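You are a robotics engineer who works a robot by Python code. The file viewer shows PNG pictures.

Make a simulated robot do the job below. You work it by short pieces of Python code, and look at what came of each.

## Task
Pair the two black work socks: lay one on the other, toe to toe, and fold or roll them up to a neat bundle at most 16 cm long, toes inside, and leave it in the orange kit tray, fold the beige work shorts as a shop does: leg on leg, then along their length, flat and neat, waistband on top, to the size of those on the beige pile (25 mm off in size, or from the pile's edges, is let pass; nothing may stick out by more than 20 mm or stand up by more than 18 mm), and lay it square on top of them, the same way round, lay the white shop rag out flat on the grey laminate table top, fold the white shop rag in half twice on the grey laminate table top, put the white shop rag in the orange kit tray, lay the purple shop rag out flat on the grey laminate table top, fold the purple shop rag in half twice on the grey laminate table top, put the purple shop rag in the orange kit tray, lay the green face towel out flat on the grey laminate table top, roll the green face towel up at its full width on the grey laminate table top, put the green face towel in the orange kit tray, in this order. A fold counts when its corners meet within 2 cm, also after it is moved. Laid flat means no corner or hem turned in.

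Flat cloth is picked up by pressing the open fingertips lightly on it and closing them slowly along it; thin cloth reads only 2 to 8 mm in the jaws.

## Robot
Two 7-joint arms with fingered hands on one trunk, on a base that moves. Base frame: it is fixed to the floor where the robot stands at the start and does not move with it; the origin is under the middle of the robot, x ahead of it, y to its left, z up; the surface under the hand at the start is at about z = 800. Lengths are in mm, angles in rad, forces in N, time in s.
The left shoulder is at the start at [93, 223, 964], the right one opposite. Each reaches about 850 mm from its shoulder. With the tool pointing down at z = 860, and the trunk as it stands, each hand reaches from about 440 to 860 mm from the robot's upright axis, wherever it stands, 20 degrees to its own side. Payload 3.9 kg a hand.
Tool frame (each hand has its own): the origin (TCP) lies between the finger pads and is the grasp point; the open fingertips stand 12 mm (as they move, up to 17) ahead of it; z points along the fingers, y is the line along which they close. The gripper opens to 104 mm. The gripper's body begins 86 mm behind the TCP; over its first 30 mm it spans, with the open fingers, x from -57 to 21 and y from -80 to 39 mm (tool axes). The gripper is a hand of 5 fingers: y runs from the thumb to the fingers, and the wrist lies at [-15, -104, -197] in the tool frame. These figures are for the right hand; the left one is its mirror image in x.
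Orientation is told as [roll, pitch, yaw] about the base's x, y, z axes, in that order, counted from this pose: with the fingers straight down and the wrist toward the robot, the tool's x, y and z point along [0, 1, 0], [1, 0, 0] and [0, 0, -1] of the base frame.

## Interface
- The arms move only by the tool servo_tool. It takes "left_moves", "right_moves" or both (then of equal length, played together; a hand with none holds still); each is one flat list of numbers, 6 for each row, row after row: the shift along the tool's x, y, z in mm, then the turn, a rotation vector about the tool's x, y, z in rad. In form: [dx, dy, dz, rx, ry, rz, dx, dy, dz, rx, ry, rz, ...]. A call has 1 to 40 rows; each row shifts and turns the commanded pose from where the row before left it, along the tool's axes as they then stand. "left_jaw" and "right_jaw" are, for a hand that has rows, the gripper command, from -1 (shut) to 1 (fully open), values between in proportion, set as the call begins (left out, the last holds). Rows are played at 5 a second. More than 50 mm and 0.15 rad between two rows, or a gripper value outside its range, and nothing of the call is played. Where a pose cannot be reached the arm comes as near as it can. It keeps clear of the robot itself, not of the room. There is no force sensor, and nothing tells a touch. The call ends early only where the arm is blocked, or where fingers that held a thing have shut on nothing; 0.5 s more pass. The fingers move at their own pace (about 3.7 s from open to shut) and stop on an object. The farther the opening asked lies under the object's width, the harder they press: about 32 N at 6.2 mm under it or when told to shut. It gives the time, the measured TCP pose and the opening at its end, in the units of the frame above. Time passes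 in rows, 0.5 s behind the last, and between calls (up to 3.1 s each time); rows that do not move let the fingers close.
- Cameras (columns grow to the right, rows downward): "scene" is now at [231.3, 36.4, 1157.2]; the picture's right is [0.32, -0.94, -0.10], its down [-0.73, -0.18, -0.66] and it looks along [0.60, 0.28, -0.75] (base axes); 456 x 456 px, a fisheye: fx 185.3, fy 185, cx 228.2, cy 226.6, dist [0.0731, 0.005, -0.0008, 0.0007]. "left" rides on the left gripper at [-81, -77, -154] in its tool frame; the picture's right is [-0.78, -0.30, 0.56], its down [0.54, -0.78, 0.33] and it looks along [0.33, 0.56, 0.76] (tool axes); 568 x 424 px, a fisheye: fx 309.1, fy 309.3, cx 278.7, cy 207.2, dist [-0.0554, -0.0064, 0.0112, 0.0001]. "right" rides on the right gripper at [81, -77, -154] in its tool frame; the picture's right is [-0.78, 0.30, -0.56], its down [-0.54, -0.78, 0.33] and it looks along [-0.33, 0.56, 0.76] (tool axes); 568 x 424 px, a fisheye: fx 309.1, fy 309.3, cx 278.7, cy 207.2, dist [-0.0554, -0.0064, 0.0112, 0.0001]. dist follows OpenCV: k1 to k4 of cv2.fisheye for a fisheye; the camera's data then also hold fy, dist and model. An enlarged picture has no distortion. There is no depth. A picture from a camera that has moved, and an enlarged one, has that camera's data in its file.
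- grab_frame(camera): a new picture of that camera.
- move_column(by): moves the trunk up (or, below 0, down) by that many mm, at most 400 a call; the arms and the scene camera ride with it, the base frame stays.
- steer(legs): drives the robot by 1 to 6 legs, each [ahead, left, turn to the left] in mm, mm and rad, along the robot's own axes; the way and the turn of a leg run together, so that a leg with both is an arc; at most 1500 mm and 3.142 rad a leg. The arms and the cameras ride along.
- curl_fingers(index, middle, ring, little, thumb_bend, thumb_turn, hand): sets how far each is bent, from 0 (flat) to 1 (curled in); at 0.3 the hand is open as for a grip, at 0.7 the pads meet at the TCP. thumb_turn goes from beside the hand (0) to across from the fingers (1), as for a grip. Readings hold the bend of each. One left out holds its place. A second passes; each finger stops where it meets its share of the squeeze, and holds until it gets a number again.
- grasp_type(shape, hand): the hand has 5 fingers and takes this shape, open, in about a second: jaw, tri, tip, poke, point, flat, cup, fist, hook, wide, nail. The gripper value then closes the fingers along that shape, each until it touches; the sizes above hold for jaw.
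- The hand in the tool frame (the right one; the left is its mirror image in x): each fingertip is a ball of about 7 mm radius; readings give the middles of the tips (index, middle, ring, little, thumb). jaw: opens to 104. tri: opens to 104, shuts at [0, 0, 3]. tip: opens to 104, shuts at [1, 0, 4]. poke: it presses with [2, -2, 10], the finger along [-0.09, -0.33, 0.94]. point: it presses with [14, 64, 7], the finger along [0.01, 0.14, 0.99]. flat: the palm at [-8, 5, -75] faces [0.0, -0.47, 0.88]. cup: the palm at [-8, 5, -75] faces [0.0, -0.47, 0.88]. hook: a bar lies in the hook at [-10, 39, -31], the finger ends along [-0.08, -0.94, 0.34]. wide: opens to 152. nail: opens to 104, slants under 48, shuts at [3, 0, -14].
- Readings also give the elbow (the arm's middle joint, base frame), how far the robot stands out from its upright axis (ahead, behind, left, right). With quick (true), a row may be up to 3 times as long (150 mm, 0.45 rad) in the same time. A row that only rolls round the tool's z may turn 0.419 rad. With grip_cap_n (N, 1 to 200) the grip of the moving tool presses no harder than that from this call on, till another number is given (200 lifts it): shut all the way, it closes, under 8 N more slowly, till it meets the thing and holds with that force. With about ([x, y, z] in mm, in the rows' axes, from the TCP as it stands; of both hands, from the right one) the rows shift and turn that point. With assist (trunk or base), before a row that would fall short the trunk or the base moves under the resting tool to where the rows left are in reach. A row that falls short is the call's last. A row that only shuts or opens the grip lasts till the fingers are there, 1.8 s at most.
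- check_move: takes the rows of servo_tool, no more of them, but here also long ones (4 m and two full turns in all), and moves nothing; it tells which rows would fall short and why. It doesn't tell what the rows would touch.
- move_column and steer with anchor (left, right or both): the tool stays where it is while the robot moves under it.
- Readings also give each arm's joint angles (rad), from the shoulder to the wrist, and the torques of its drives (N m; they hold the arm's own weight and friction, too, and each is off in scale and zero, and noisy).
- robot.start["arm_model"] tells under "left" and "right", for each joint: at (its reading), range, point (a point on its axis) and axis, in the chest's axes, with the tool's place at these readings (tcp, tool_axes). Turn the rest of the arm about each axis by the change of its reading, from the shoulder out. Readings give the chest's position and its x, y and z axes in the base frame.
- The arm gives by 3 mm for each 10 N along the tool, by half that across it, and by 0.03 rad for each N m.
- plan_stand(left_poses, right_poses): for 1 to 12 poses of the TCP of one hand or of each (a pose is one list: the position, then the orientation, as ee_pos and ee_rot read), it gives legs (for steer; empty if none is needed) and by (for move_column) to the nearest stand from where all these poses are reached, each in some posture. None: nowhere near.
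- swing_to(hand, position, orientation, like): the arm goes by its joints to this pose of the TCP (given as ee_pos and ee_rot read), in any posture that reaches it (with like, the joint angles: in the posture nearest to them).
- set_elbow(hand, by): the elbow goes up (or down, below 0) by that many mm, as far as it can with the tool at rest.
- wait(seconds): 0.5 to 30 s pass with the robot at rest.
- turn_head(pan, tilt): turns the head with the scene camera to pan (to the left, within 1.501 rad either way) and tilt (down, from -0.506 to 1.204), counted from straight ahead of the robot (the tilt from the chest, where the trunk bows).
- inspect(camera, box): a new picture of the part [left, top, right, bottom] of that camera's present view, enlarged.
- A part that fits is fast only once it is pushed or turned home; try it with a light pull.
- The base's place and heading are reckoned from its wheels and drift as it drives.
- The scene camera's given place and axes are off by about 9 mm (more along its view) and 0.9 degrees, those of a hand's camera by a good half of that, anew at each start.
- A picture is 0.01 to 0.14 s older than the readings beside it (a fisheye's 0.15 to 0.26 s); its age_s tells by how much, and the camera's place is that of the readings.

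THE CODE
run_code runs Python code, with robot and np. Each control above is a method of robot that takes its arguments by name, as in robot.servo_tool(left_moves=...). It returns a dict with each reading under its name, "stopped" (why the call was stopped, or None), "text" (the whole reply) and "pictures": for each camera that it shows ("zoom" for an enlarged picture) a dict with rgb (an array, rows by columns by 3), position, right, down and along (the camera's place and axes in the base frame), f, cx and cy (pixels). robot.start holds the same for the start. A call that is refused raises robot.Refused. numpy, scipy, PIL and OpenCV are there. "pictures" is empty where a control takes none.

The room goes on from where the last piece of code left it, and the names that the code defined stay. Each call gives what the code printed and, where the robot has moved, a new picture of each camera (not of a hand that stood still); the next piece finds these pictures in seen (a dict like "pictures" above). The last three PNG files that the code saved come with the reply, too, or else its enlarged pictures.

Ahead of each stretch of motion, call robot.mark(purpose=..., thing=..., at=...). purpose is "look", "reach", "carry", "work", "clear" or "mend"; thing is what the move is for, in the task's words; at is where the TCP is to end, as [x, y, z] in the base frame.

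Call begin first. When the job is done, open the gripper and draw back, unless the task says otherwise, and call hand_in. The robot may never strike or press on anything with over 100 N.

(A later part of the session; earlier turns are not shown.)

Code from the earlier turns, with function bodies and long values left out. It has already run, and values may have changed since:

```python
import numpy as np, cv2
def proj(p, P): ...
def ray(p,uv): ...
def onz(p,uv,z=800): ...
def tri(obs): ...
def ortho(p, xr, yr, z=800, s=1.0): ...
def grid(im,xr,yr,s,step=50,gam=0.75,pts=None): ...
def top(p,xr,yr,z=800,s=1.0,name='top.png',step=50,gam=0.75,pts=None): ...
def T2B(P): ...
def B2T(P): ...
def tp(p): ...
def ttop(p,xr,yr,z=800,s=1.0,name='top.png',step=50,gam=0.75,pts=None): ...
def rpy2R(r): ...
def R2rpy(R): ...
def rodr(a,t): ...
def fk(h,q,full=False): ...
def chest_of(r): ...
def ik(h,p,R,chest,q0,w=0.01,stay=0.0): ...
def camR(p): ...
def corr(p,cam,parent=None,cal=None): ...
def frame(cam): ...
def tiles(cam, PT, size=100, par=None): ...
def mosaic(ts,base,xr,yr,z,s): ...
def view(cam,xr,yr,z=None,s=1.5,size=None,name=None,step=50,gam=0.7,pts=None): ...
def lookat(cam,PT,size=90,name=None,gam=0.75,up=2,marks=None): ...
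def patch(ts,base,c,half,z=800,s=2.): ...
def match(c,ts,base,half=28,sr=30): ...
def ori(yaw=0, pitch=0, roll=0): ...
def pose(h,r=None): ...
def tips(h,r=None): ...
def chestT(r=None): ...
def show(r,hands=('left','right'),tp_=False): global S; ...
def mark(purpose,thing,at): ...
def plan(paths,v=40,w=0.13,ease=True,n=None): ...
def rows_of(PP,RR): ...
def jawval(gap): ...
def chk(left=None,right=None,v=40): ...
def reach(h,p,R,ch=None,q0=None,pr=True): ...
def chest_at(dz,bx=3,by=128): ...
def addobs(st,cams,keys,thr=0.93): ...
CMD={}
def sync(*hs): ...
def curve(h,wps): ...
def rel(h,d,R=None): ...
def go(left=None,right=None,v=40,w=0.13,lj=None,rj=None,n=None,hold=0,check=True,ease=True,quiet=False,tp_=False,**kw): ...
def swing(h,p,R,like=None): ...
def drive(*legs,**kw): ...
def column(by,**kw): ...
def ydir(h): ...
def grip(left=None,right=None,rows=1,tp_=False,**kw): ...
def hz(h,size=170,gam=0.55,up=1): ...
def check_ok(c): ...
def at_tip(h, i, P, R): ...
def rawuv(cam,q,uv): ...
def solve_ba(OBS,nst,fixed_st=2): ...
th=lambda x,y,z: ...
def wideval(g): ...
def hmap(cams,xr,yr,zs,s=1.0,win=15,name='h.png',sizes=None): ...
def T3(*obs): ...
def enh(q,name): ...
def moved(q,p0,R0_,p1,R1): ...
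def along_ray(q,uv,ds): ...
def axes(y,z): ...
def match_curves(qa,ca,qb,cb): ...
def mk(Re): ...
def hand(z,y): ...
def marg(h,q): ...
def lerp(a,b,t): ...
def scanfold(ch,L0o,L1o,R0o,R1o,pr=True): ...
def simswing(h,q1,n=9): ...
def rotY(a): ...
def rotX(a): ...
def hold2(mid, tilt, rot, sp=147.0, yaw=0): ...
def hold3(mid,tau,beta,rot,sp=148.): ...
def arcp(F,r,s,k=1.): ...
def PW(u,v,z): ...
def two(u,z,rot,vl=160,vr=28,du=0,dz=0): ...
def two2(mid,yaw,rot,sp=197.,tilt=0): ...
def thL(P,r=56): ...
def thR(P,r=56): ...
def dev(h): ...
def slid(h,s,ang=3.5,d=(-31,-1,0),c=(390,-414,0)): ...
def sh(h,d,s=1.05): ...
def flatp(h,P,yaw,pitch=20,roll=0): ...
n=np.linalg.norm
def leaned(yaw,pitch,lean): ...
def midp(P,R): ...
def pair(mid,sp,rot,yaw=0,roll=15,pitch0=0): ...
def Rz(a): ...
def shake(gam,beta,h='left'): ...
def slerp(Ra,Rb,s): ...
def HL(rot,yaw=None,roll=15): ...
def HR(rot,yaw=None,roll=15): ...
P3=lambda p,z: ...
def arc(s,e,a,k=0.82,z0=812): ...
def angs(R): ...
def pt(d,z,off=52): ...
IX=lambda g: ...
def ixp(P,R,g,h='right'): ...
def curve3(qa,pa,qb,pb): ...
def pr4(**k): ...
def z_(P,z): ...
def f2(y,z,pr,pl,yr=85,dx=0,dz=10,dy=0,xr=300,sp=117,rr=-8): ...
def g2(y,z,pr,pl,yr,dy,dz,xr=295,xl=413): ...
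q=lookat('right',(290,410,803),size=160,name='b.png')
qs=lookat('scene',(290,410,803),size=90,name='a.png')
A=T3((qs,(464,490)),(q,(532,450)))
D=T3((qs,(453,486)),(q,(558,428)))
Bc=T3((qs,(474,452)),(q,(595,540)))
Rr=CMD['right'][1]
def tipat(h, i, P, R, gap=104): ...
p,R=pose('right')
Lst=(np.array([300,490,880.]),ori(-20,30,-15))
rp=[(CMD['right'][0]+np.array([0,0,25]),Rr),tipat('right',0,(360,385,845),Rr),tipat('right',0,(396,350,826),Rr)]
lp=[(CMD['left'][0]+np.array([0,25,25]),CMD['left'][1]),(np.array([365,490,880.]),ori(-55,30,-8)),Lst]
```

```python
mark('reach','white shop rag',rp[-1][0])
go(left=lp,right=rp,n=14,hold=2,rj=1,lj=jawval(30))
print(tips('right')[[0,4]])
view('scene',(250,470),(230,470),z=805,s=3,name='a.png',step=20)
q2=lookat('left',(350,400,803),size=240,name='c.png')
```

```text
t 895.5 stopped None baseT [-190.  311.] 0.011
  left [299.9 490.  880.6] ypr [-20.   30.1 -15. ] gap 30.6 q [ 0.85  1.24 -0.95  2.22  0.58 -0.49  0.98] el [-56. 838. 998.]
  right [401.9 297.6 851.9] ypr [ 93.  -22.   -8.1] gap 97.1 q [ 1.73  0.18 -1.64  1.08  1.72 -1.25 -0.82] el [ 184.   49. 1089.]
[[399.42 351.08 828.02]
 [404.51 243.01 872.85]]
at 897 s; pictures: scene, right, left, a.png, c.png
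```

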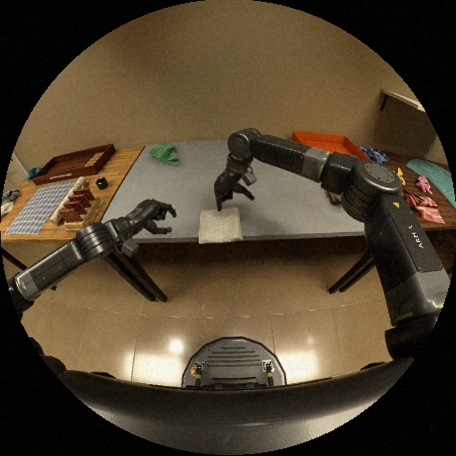

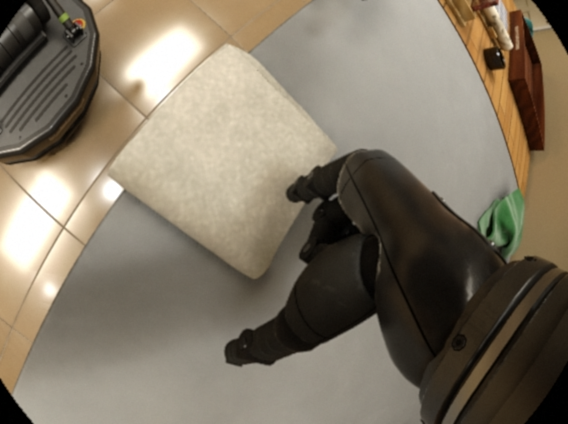

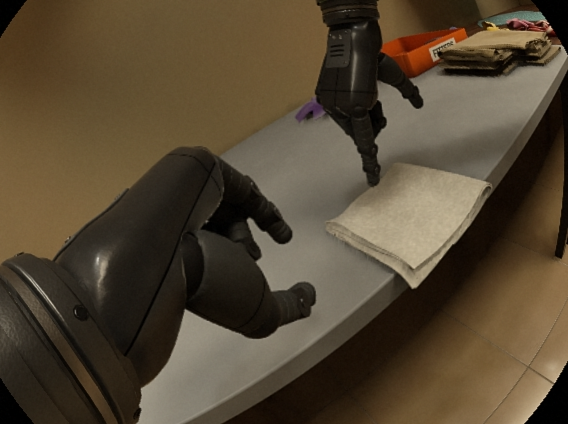

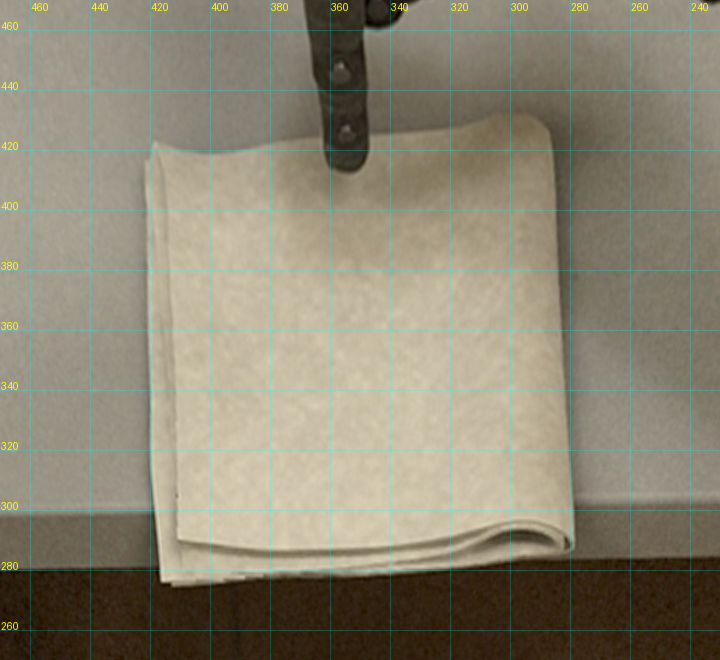

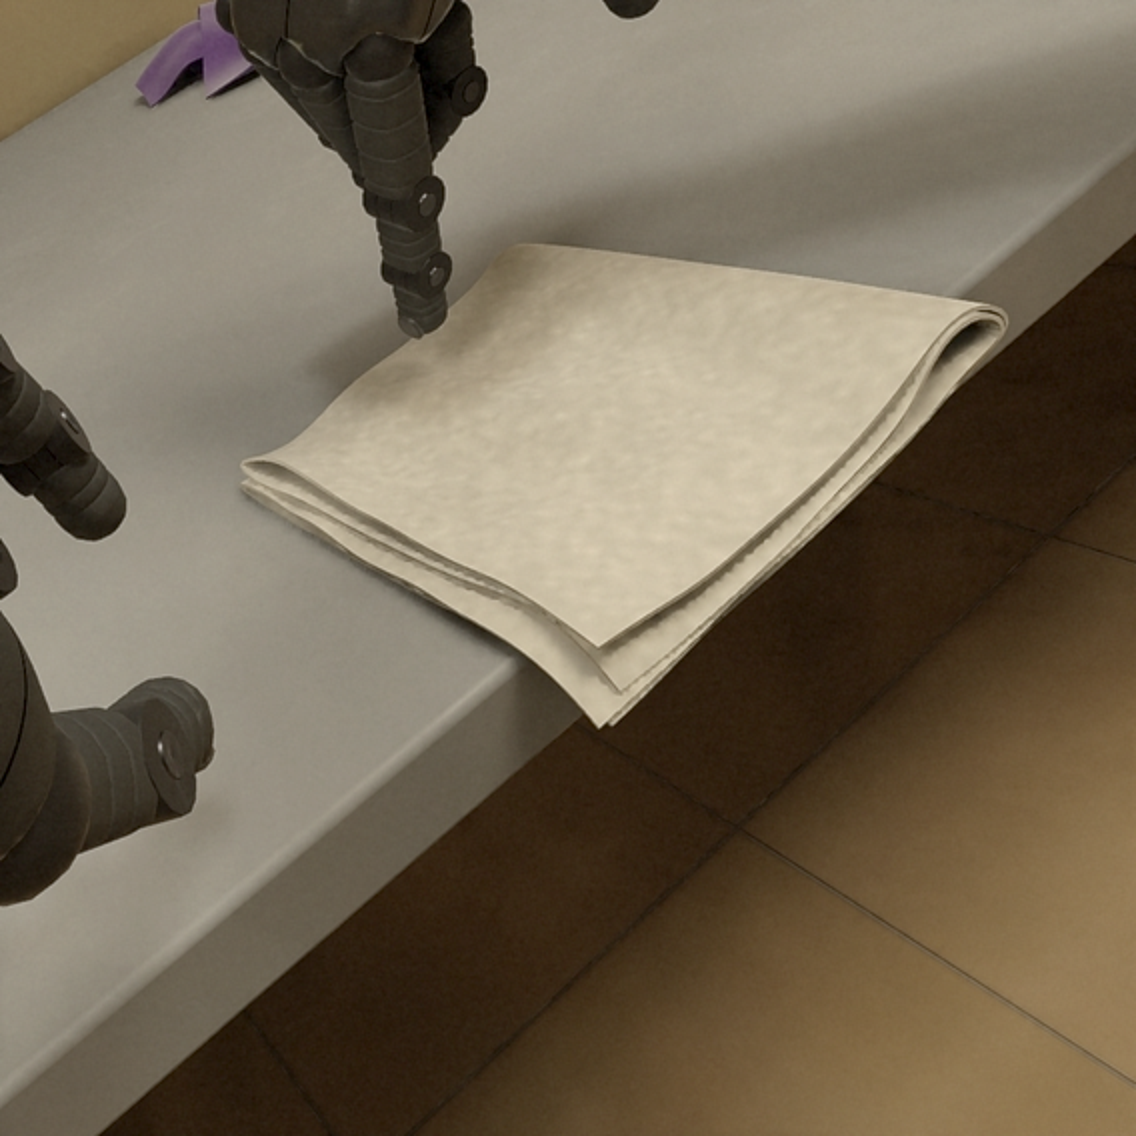

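```python
Rr=CMD['right'][1]
mark('work','white shop rag',at_tip('right',0,np.array([414,349,809.5]),Rr)[0])
go(right=[at_tip('right',0,np.array([388,349,817.]),Rr),at_tip('right',0,np.array([388,349,809.5]),Rr)],n=4,hold=2)
print(tips('right')[[0,4]])
q2=lookat('left',(350,380,803),size=200,name='c.png')
```

```text
t 898.7 stopped None baseT [-190.  311.] 0.011
  right [390.1 296.4 833.4] ypr [ 93.  -21.9  -8.1] gap 97.1 q [ 1.7   0.21 -1.66  1.15  1.69 -1.21 -0.77] el [ 183.   39. 1080.]
[[387.99 349.36 809.61]
 [392.71 241.84 854.24]]
at 899 s; pictures: scene, right, c.png
```

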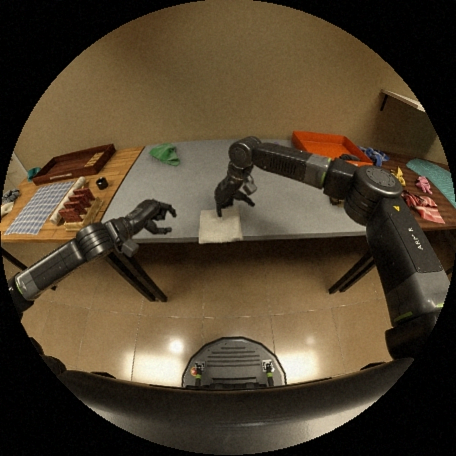

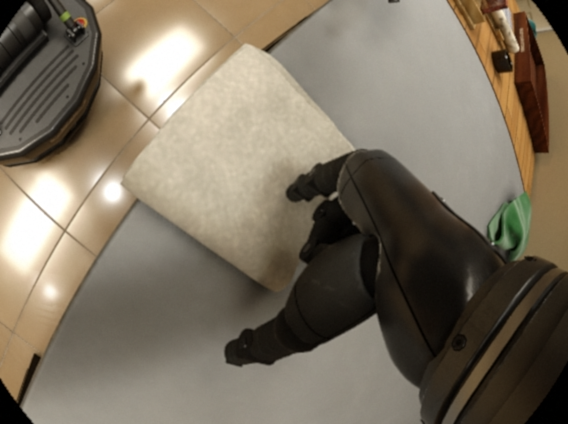

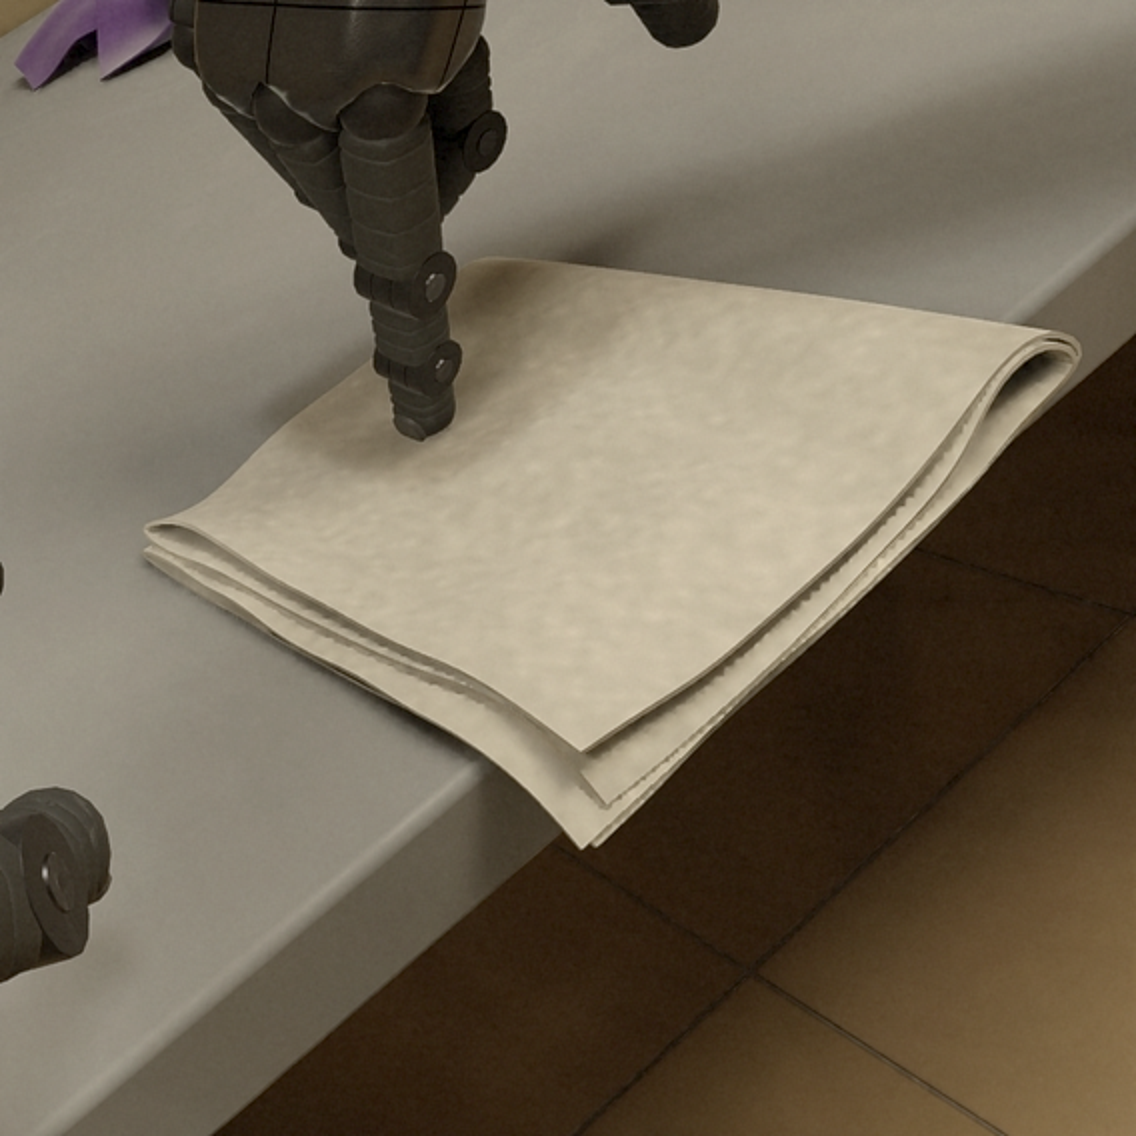

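```python
p0,Rr=CMD['right']
go(right=[(p0+np.array([0,0,-1.5]),Rr),(p0+np.array([12,0,-1.5]),Rr)],n=4,hold=2)
print(tips('right')[[0,4]])
q2=lookat('left',(350,380,803),size=200,name='c.png')
```

```text
t 903.0 stopped None baseT [-190.  311.] 0.011
  right [402.9 296.5 831.9] ypr [ 93.1 -21.8  -8.1] gap 93.1 q [ 1.71  0.18 -1.68  1.07  1.73 -1.21 -0.83] el [ 185.   49. 1080.]
[[401.62 338.02 809.47]
 [405.68 240.44 853.18]]
at 903 s; pictures: scene, right, c.png
```

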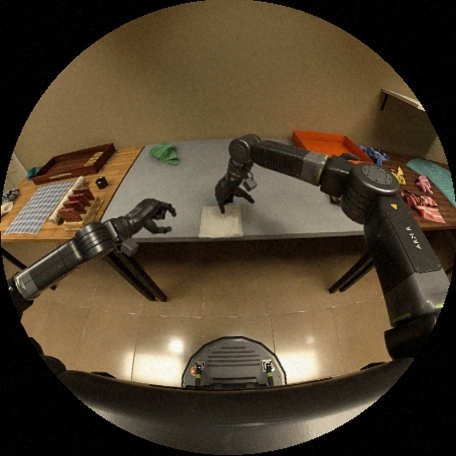

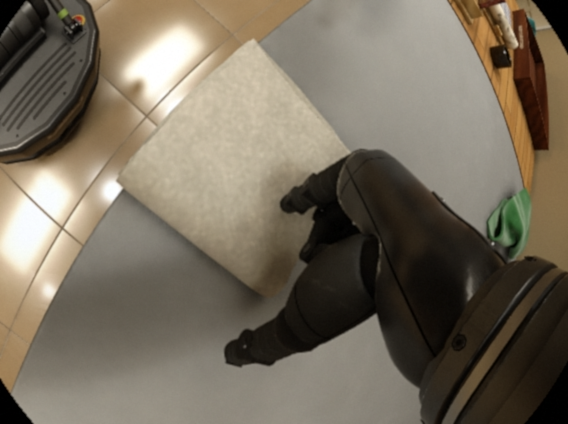

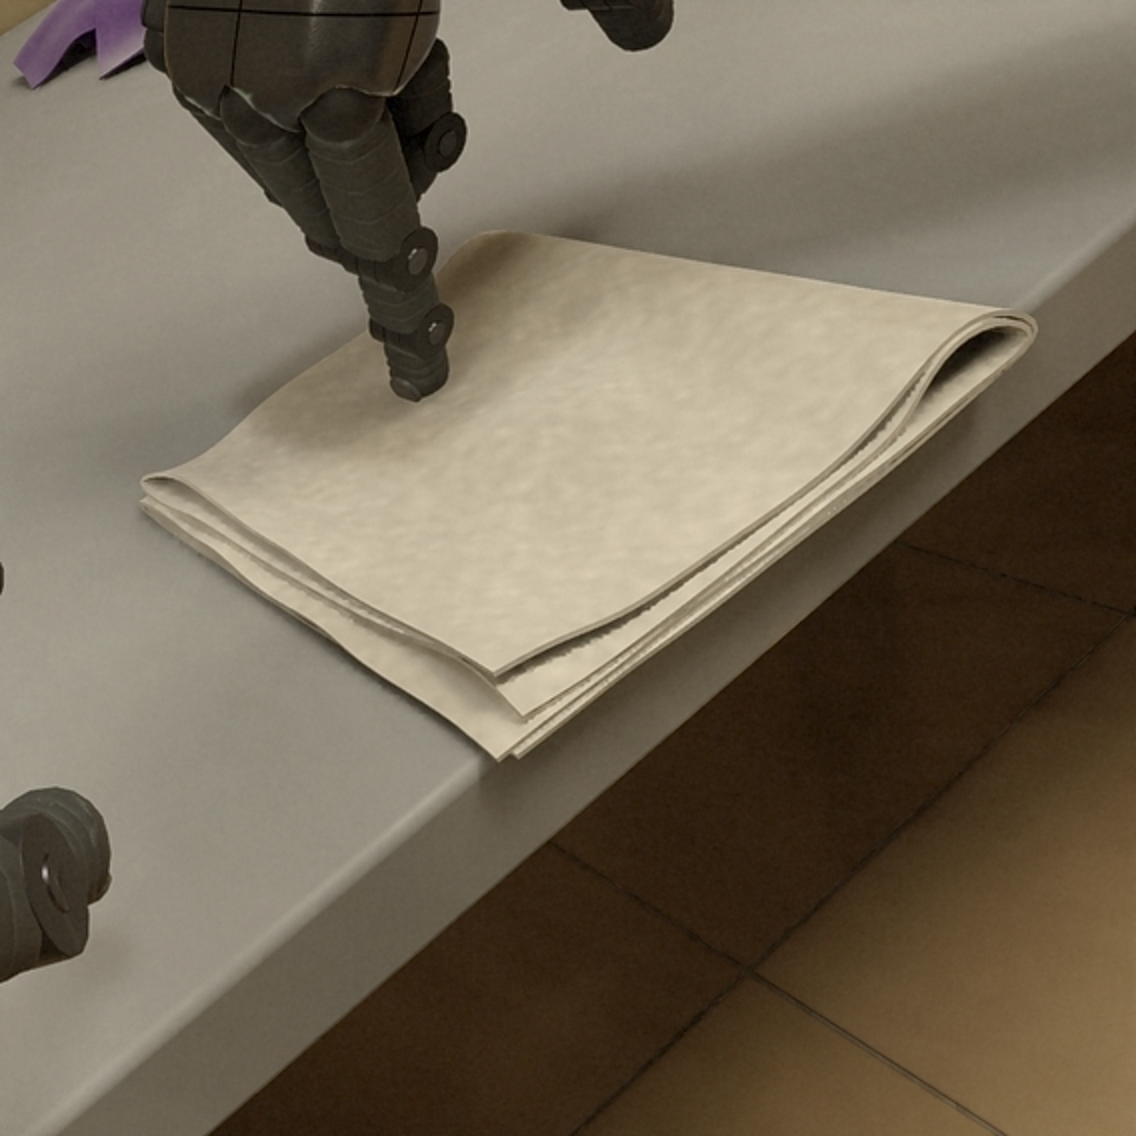

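```python
p0,Rr=CMD['right']
go(right=[(p0+np.array([9,0,0.7]),Rr)],n=2,hold=1,quiet=True)
print(tips('right')[[0,4]])
mark('clear','white shop rag',p0+np.array([-20,0,30]))
go(right=[(p0+np.array([9,0,14]),Rr),(p0+np.array([-20,0,30]),Rr)],n=4,hold=4)
print(tips('right')[[0,4]])
q2=lookat('left',(360,380,803),size=200,name='c.png')
view('scene',(250,470),(230,470),z=805,s=3,name='a.png',step=20)
q=lookat('right',(320,400,803),size=160,name='b.png')
```

```text
[[407.69 351.2  809.09]
 [415.09 242.15 853.6 ]]
t 908.2 stopped None baseT [-190.  311.] 0.011
  right [382.2 296.3 861.4] ypr [ 93.1 -22.   -8.1] gap 91.7 q [ 1.76  0.23 -1.65  1.2   1.72 -1.25 -0.74] el [ 182.   33. 1096.]
[[380.04 349.14 837.87]
 [385.75 241.76 882.17]]
at 911 s; pictures: scene, right, c.png, a.png, b.png
```

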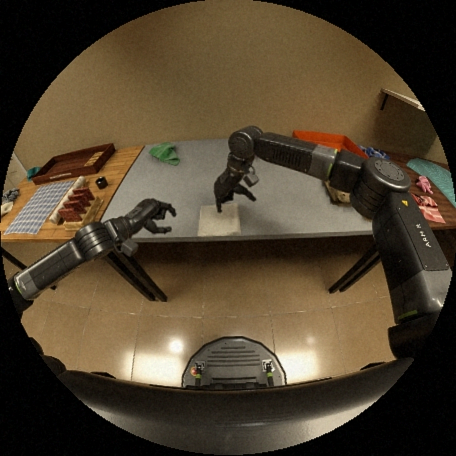

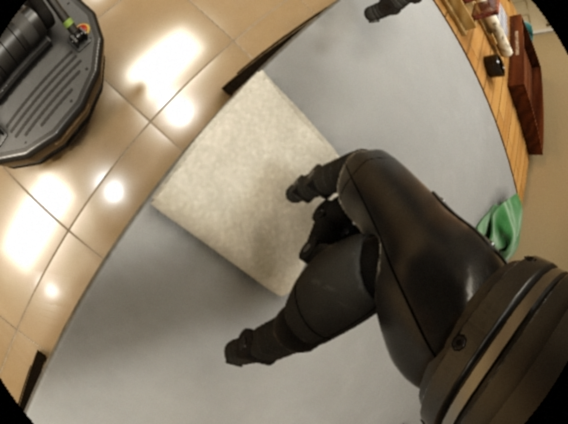

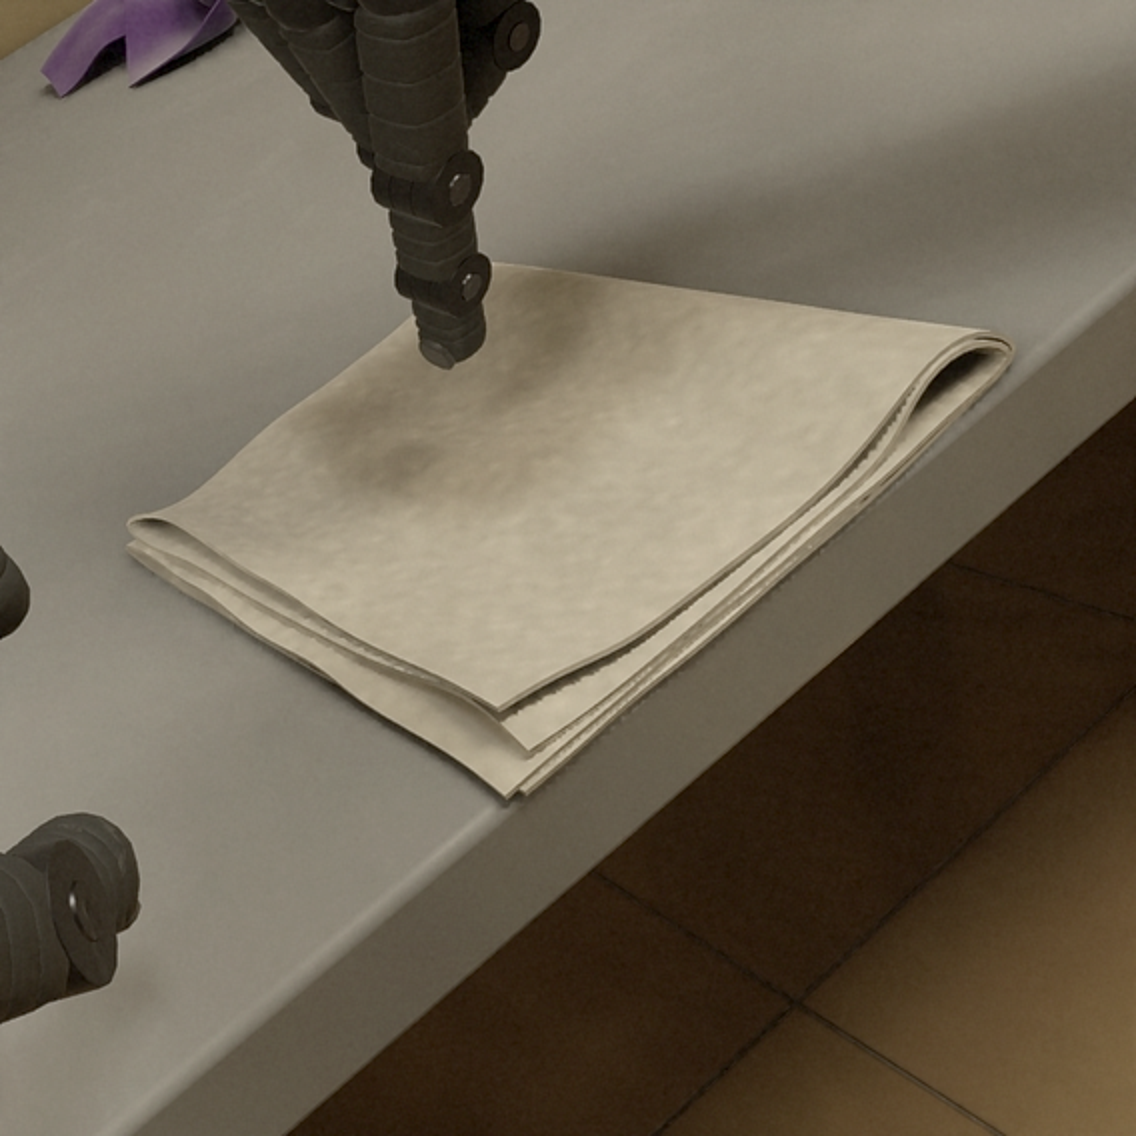

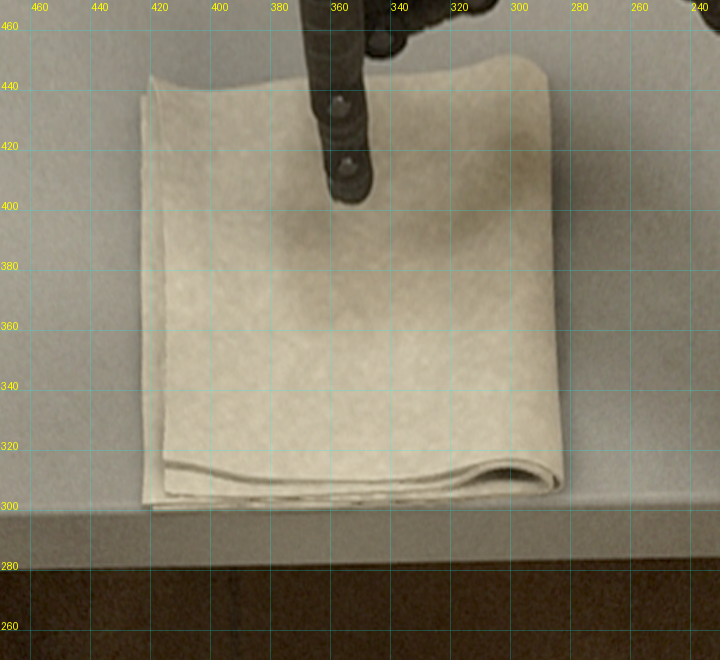

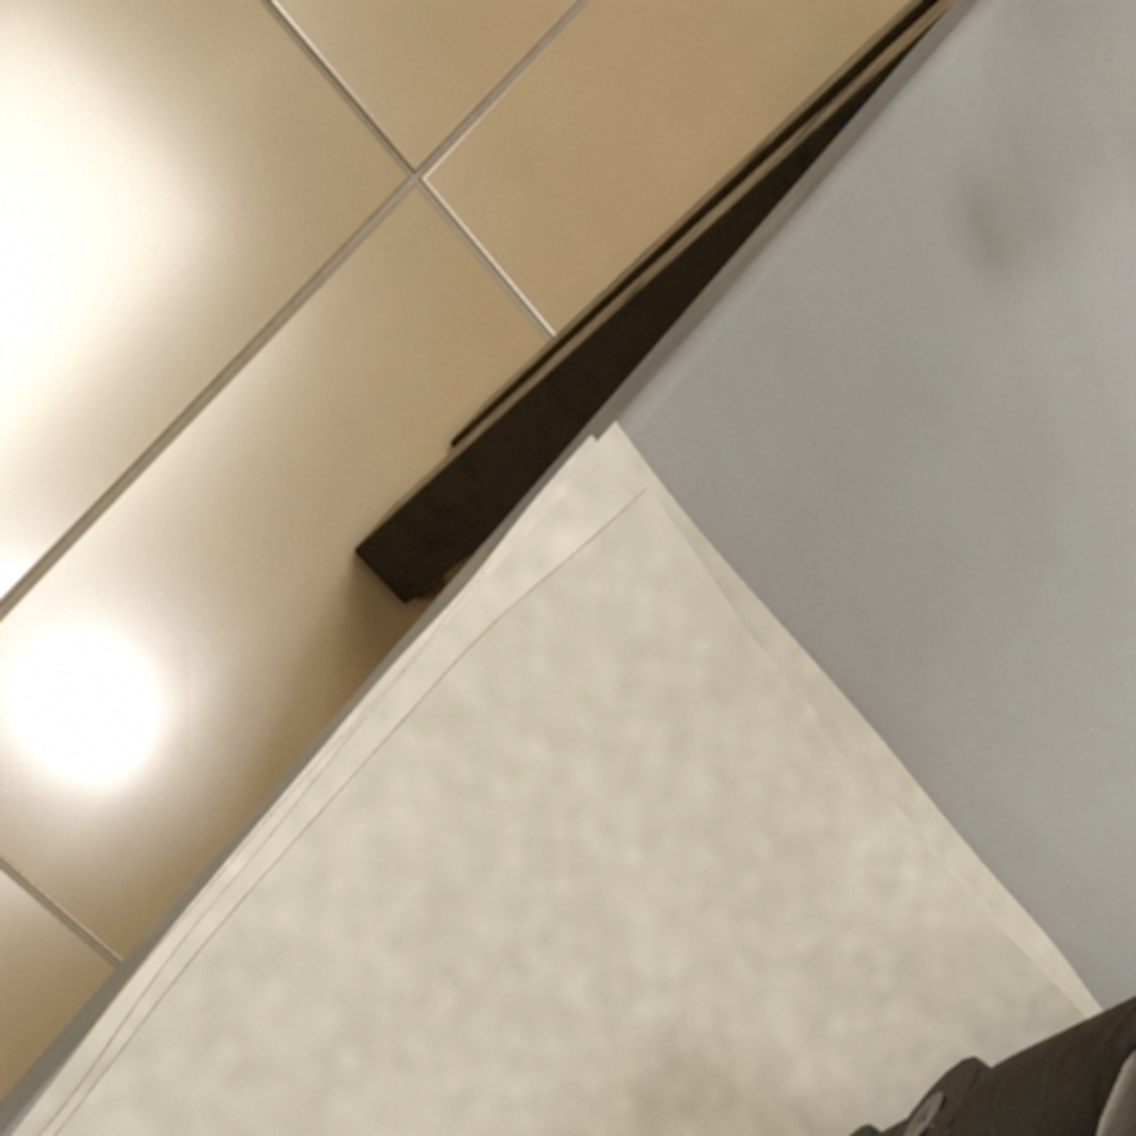

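```python
A=T3((q2,(527,797)),(q,(591,436))); D=T3((q2,(508,797)),(q,(616,422))); Bc=T3((q2,(500,710)),(q,(646,489)))
print(A,D,Bc,n(A-Bc),n(D-Bc))
print(onz(q2,(528,752),A[2]+5), onz(q2,(128,545),802), onz(q2,(128,522),809), onz(q2,(1014,350),806))
```

```text
[303.  420.6 800.4] [0.1 0.1]
[303.9 423.5 802.3] [0.1 0.1]
[311.2 414.4 811.9] [0.3 0.3]
[302.99 420.59 800.37] [303.95 423.53 802.33] [311.18 414.36 811.93] 15.477849886170807 15.118880695318884
[306.22 415.43 805.37] [442.45 421.96 802.  ] [440.6  419.63 809.  ] [306.32 284.92 806.  ]
at 911 s; pictures: none, as the robot has not moved
```

```python
Rr=CMD['right'][1]
a_=lambda x,y,z: at_tip('right',0,np.array([x,y,z],float),Rr)
mark('work','white shop rag',a_(331,354,809)[0])
w=[a_(352,354,822),a_(351,354,809)]
w2=[a_(331,354,809)]
w3=[a_(331,354,830)]
go(right=w,n=5,hold=1,quiet=True,grip_cap_n=200); print(tips('right')[0])
go(right=w2,n=4,hold=1,quiet=True); print(tips('right')[0])
q2=lookat('left',(340,380,803),size=200,name='c.png')
view('scene',(250,470),(230,470),z=805,s=3,name='a.png',step=20)
```

```text
[351.64 355.93 809.68]
[331.69 355.43 809.33]
at 915 s; pictures: scene, right, c.png, a.png
```

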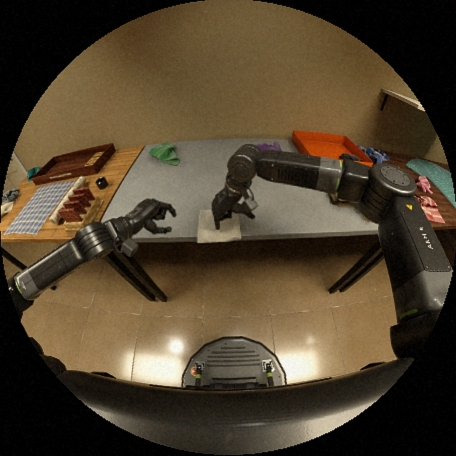

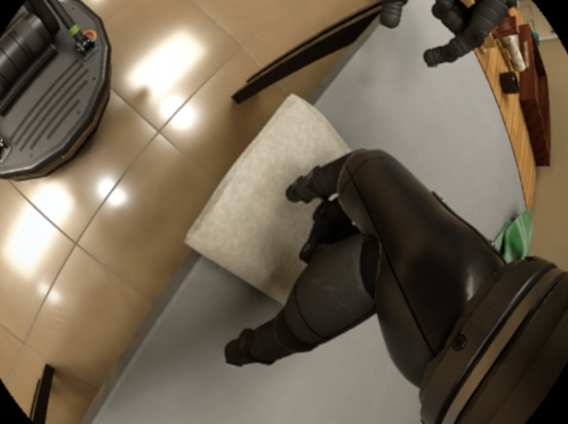

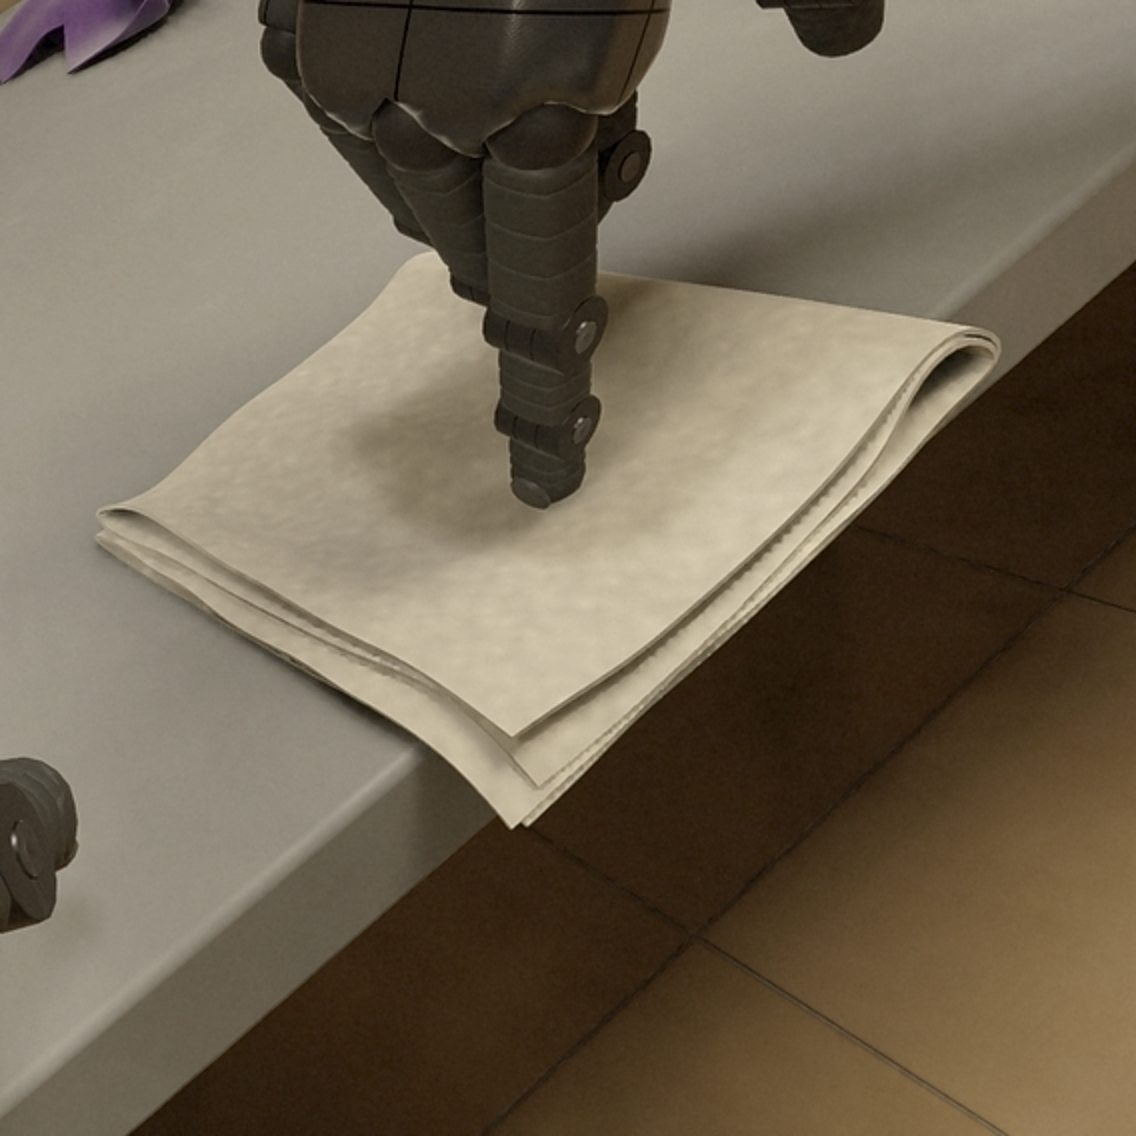

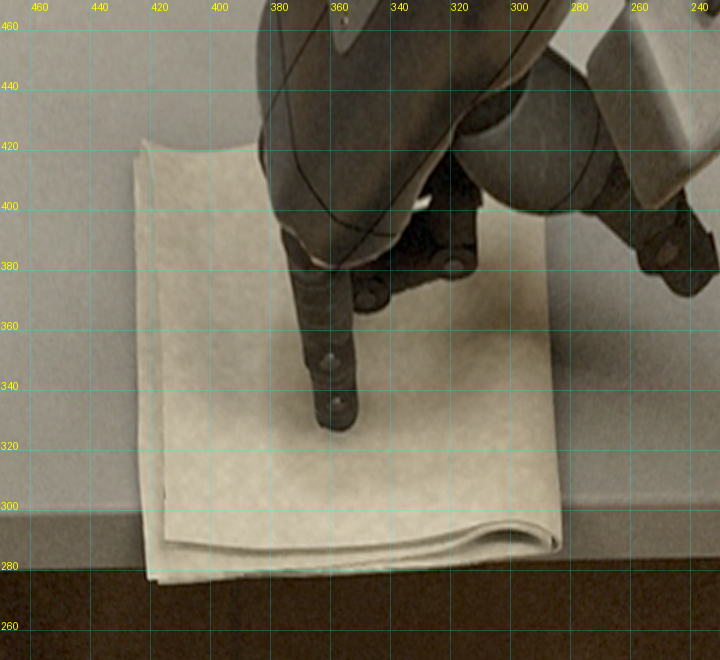

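```python
def duo(x,y,z,pitch,sp=97,roll=22,yaw=0):
    Rl=ori(-yaw,pitch,-roll); Rr=ori(yaw,pitch,roll)
    return midp(np.array([x,y+sp/2,z],float),Rl), midp(np.array([x,y-sp/2,z],float),Rr)
for roll in (18,22,26):
    (pl,Rl),(pr,Rr)=duo(296,351,805,33,roll=roll)
    print(roll,Rl[:,1],Rr[:,1],'cam',pl+Rl@[-81,-77,-154],pr+Rr@[81,-77,-154],'wrist',pl+Rl@[15,-104,-197])
for (x,z,p) in ((940,960,30),(890,890,22),(800,820,12),(785,820,12)):
    l,r=duo(x,-242,z,p)
    for dz in (100,):
        ch=chest_at(dz,100,-242)
        print(x,z,p,end=' '); reach('left',*l,ch); reach('right',*r,ch)
l,r=duo(290,351,800,33)
print(chk(left=[l],right=[(CMD['right'][0]+np.array([0,0,30]),CMD['right'][1]),r])['text'])
```

```text
18 [0.84 0.   0.54] [0.84 0.   0.54] cam [136.21 371.13 909.68] [136.21 330.87 909.68] wrist [107.45 475.72 904.39]
22 [0.84 0.   0.54] [0.84 0.   0.54] cam [135.36 383.4  910.98] [135.36 318.6  910.98] wrist [110.59 488.52 899.55]
26 [0.84 0.   0.54] [0.84 0.   0.54] cam [134.98 395.74 911.56] [134.98 306.26 911.56] wrist [114.21 500.88 893.98]
940 960 30 left [ 938. -192.  963.] [  0.  30. -22.] q [ 1.57  0.14 -1.16  0.63  0.93 -0.47  0.6 ] err 0.0 0.0 el [ 478.    6. 1039.]
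right [ 938. -292.  963.] [ 0. 30. 22.] q [ 1.58  0.13 -1.16  0.62  0.92 -0.47  0.61] err 0.0 0.0 el [ 479. -492. 1039.]
890 890 22 left [ 889. -192.  893.] [  0.  22. -22.] q [ 1.42  0.26 -1.13  0.93  0.76 -0.63  0.81] err 0.0 0.0 el [464.  46. 994.]
right [ 889. -292.  893.] [ 0. 22. 22.] q [ 1.43  0.25 -1.13  0.93  0.76 -0.63  0.82] err 0.0 0.0 el [ 464. -531.  994.]
800 820 12 left [ 799. -192.  823.] [ -0.  12. -22.] q [ 1.23  0.4  -1.09  1.31  0.66 -0.85  0.99] err 0.0 0.0 el [431.  92. 944.]
right [ 799. -292.  823.] [ 0. 12. 22.] q [ 1.24  0.4  -1.09  1.31  0.66 -0.86  0.99] err 0.0 0.0 el [ 433. -577.  943.]
785 820 12 left [ 784. -192.  823.] [ -0.  12. -22.] q [ 1.21  0.43 -1.08  1.39  0.63 -0.89  1.03] err 0.0 0.0 el [425. 100. 939.]
right [ 784. -292.  823.] [ 0. 12. 22.] q [ 1.21  0.43 -1.09  1.39  0.63 -0.89  1.03] err 0.0 0.0 el [ 426. -586.  938.]
Traceback (most recent call last):
  File "code329", line 13, in <module>
    print(chk(left=[l],right=[(CMD['right'][0]+np.array([0,0,30]),CMD['right'][1]),r])['text'])
          ~~~^^^^^^^^^^^^^^^^^^^^^^^^^^^^^^^^^^^^^^^^^^^^^^^^^^^^^^^^^^^^^^^^^^^^^^^^^
ValueError: The length of `y` along `axis`=0 doesn't match the length of `x`
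at 915 s; pictures: none, as the robot has not moved
```

```python
def thumbs(x,z,gap,pitch=36,yl=400,yr=303,roll=24):
    Rl=ori(0,pitch,-roll); Rr=ori(0,pitch,roll)
    t=np.array([0,-(gap/2+8),3.])
    return (np.array([x,yl,z])-Rl@t,Rl),(np.array([x,yr,z])-Rr@t,Rr)
pr,Rr=CMD['right']; pl,Rl=CMD['left']
l3,r3=thumbs(268,779,60)
l2,r2=thumbs(255,800,60,yl=420,yr=285)
rp=[(pr+np.array([0,0,28]),Rr),(np.array([300,285,868.]),ori(45,8,8)),r2,r3]
lp=[(pl+np.array([-2,-3,0]),Rl),(np.array([290,465,858.]),ori(-10,33,-20)),l2,l3]
print(chk(left=lp,right=rp)['text'])
mark('reach','white shop rag',r3[0])
go(left=lp,right=rp,n=20,hold=3,lj=jawval(60),rj=jawval(60))
print(tips('left')[[0,4]],tips('right')[[0,4]])
q2=lookat('left',(290,400,800),size=200,name='c.png')
q=lookat('right',(290,303,800),size=200,name='b.png')
```

```text
every row is in reach
left fingertips at the last pose, as now bent (base frame): [[161.0, 485.0, 813.0], [108.0, 496.0, 833.0], [99.0, 512.0, 832.0], [93.0, 523.0, 833.0], [127.0, 473.0, 788.0]]
right fingertips at the last pose, as now bent (base frame): [[214.0, 403.0, 829.0], [161.0, 352.0, 833.0], [164.0, 334.0, 831.0], [167.0, 321.0, 832.0], [132.0, 370.0, 768.0]]
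t 923.5 stopped None baseT [-190.  311.] 0.011
  left [297.9 402.1 803.5] ypr [ -0.2  36.1 -23.8] gap 57.9 q [ 0.4   0.73 -0.8   2.2  -0.29 -0.78  1.35] el [-64. 739. 839.]
  right [297.6 302.1 803.1] ypr [-0.  36.1 24. ] gap 60.1 q [ 0.91  0.63 -1.43  2.13 -0.44 -1.12  1.76] el [ 55. -90. 886.]
[[330.14 400.37 822.22]
 [268.98 401.06 779.65]] [[329.87 303.54 822.13]
 [267.66 303.28 778.12]]
at 924 s; pictures: scene, right, left, c.png, b.png
```

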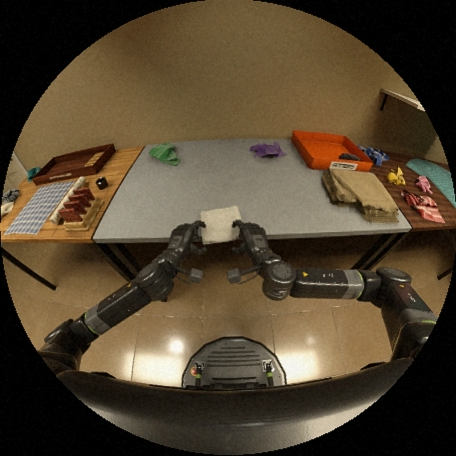

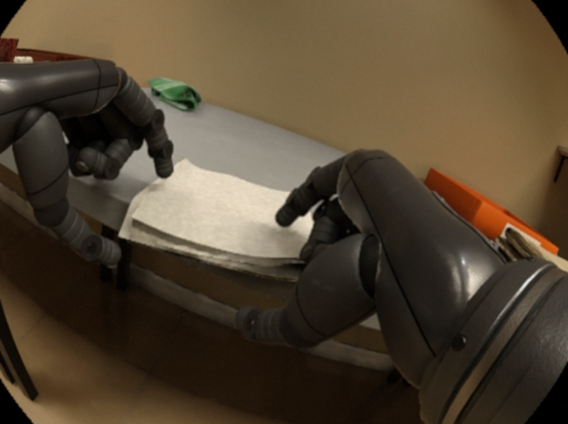

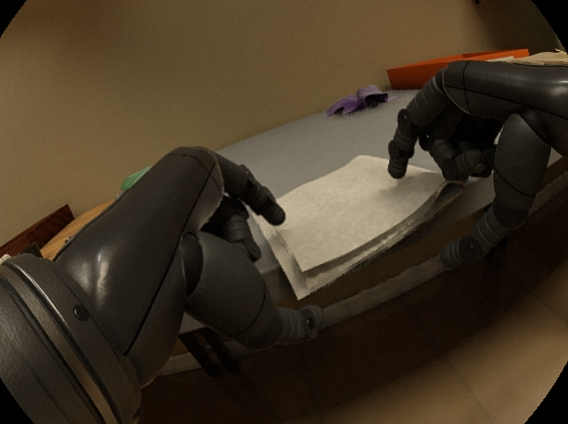

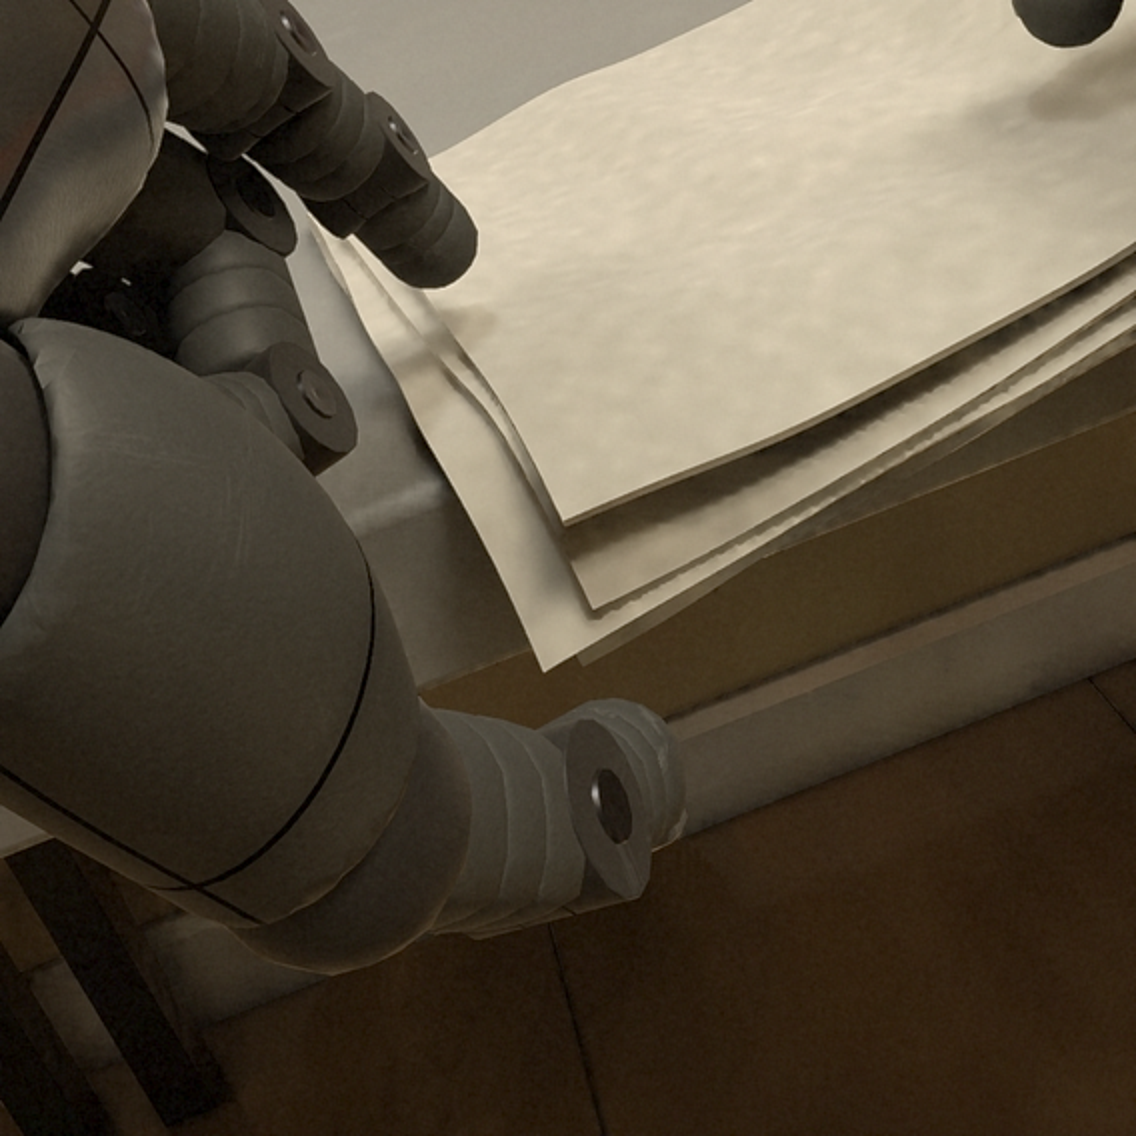

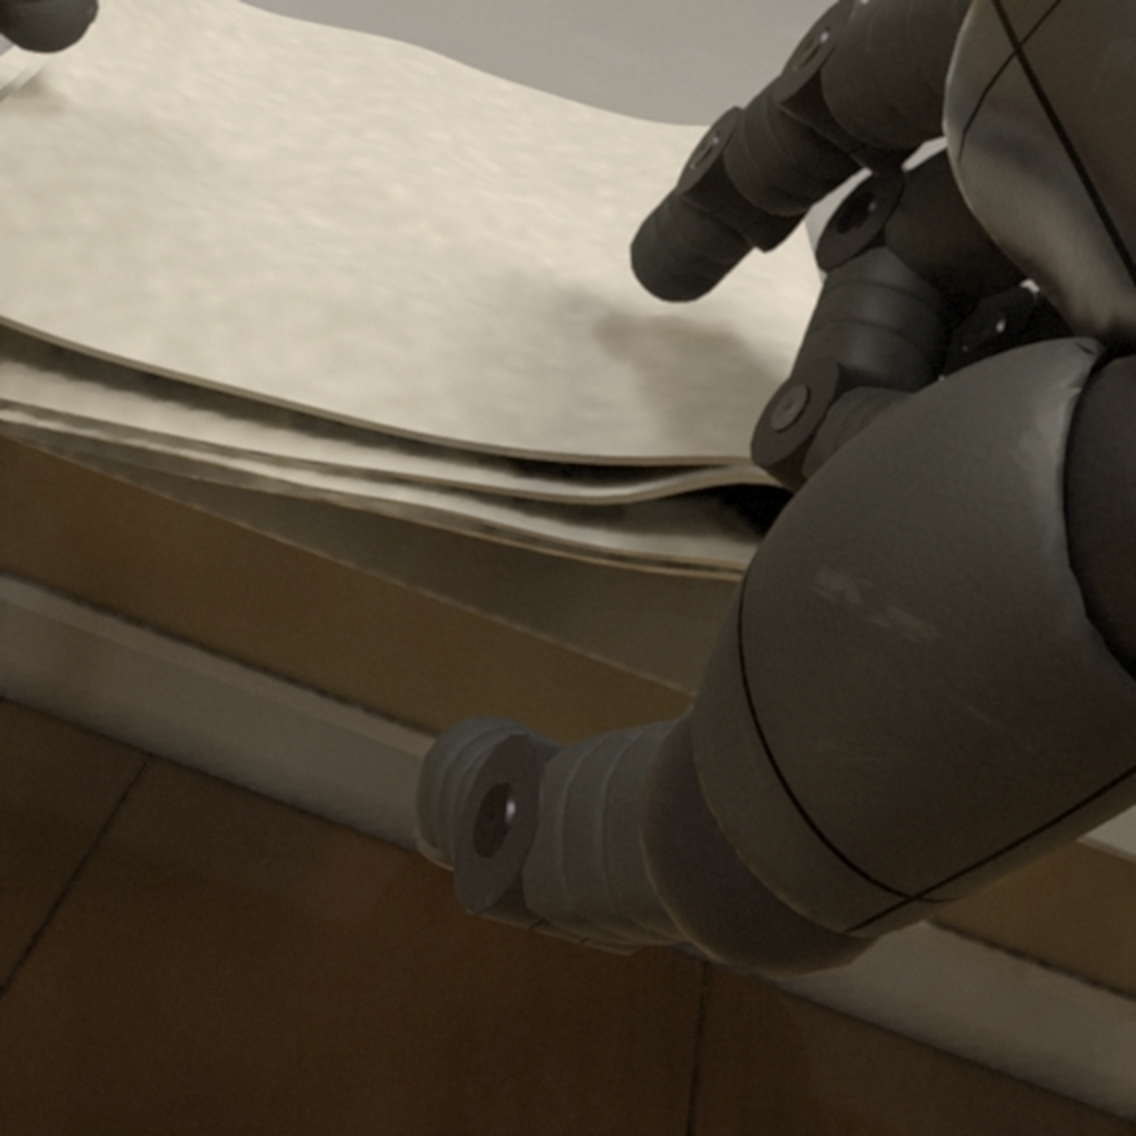

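```python
Rl=CMD['left'][1]; Rr=CMD['right'][1]
tl=lambda x,y,z: at_tip('left',4,np.array([x,y,z],float),Rl)
tr=lambda x,y,z: at_tip('right',4,np.array([x,y,z],float),Rr)
mark('reach','white shop rag',tr(296,304,806)[0])
go(left=[tl(276,400,776),tl(293,400,777),tl(295,400,790),tl(295,400,804)],right=[tr(276,304,781),tr(294,304,782),tr(296,304,792),tr(296,304,804)],n=8,hold=2)
print(tips('left')[[0,4]],tips('right')[[0,4]])
q2=lookat('left',(300,400,808),size=200,name='c.png')
q=lookat('right',(300,320,808),size=240,name='b.png')
view('scene',(250,470),(230,470),z=805,s=3,name='a.png',step=20)
```

```text
t 925.6 stopped None baseT [-190.  311.] 0.011
  left [324.3 401.5 827.5] ypr [ -0.2  36.  -23.8] gap 57.9 q [ 0.51  0.71 -0.8   2.17 -0.16 -0.81  1.3 ] el [-36. 737. 848.]
  right [326.5 303.5 827.9] ypr [-0.  36.1 24. ] gap 60.1 q [ 0.99  0.62 -1.39  2.09 -0.32 -1.1   1.72] el [ 73. -86. 902.]
[[356.58 399.8  846.15]
 [295.33 400.49 803.71]] [[358.79 304.94 846.93]
 [296.58 304.68 802.92]]
at 926 s; pictures: scene, right, left, c.png, b.png, a.png
```

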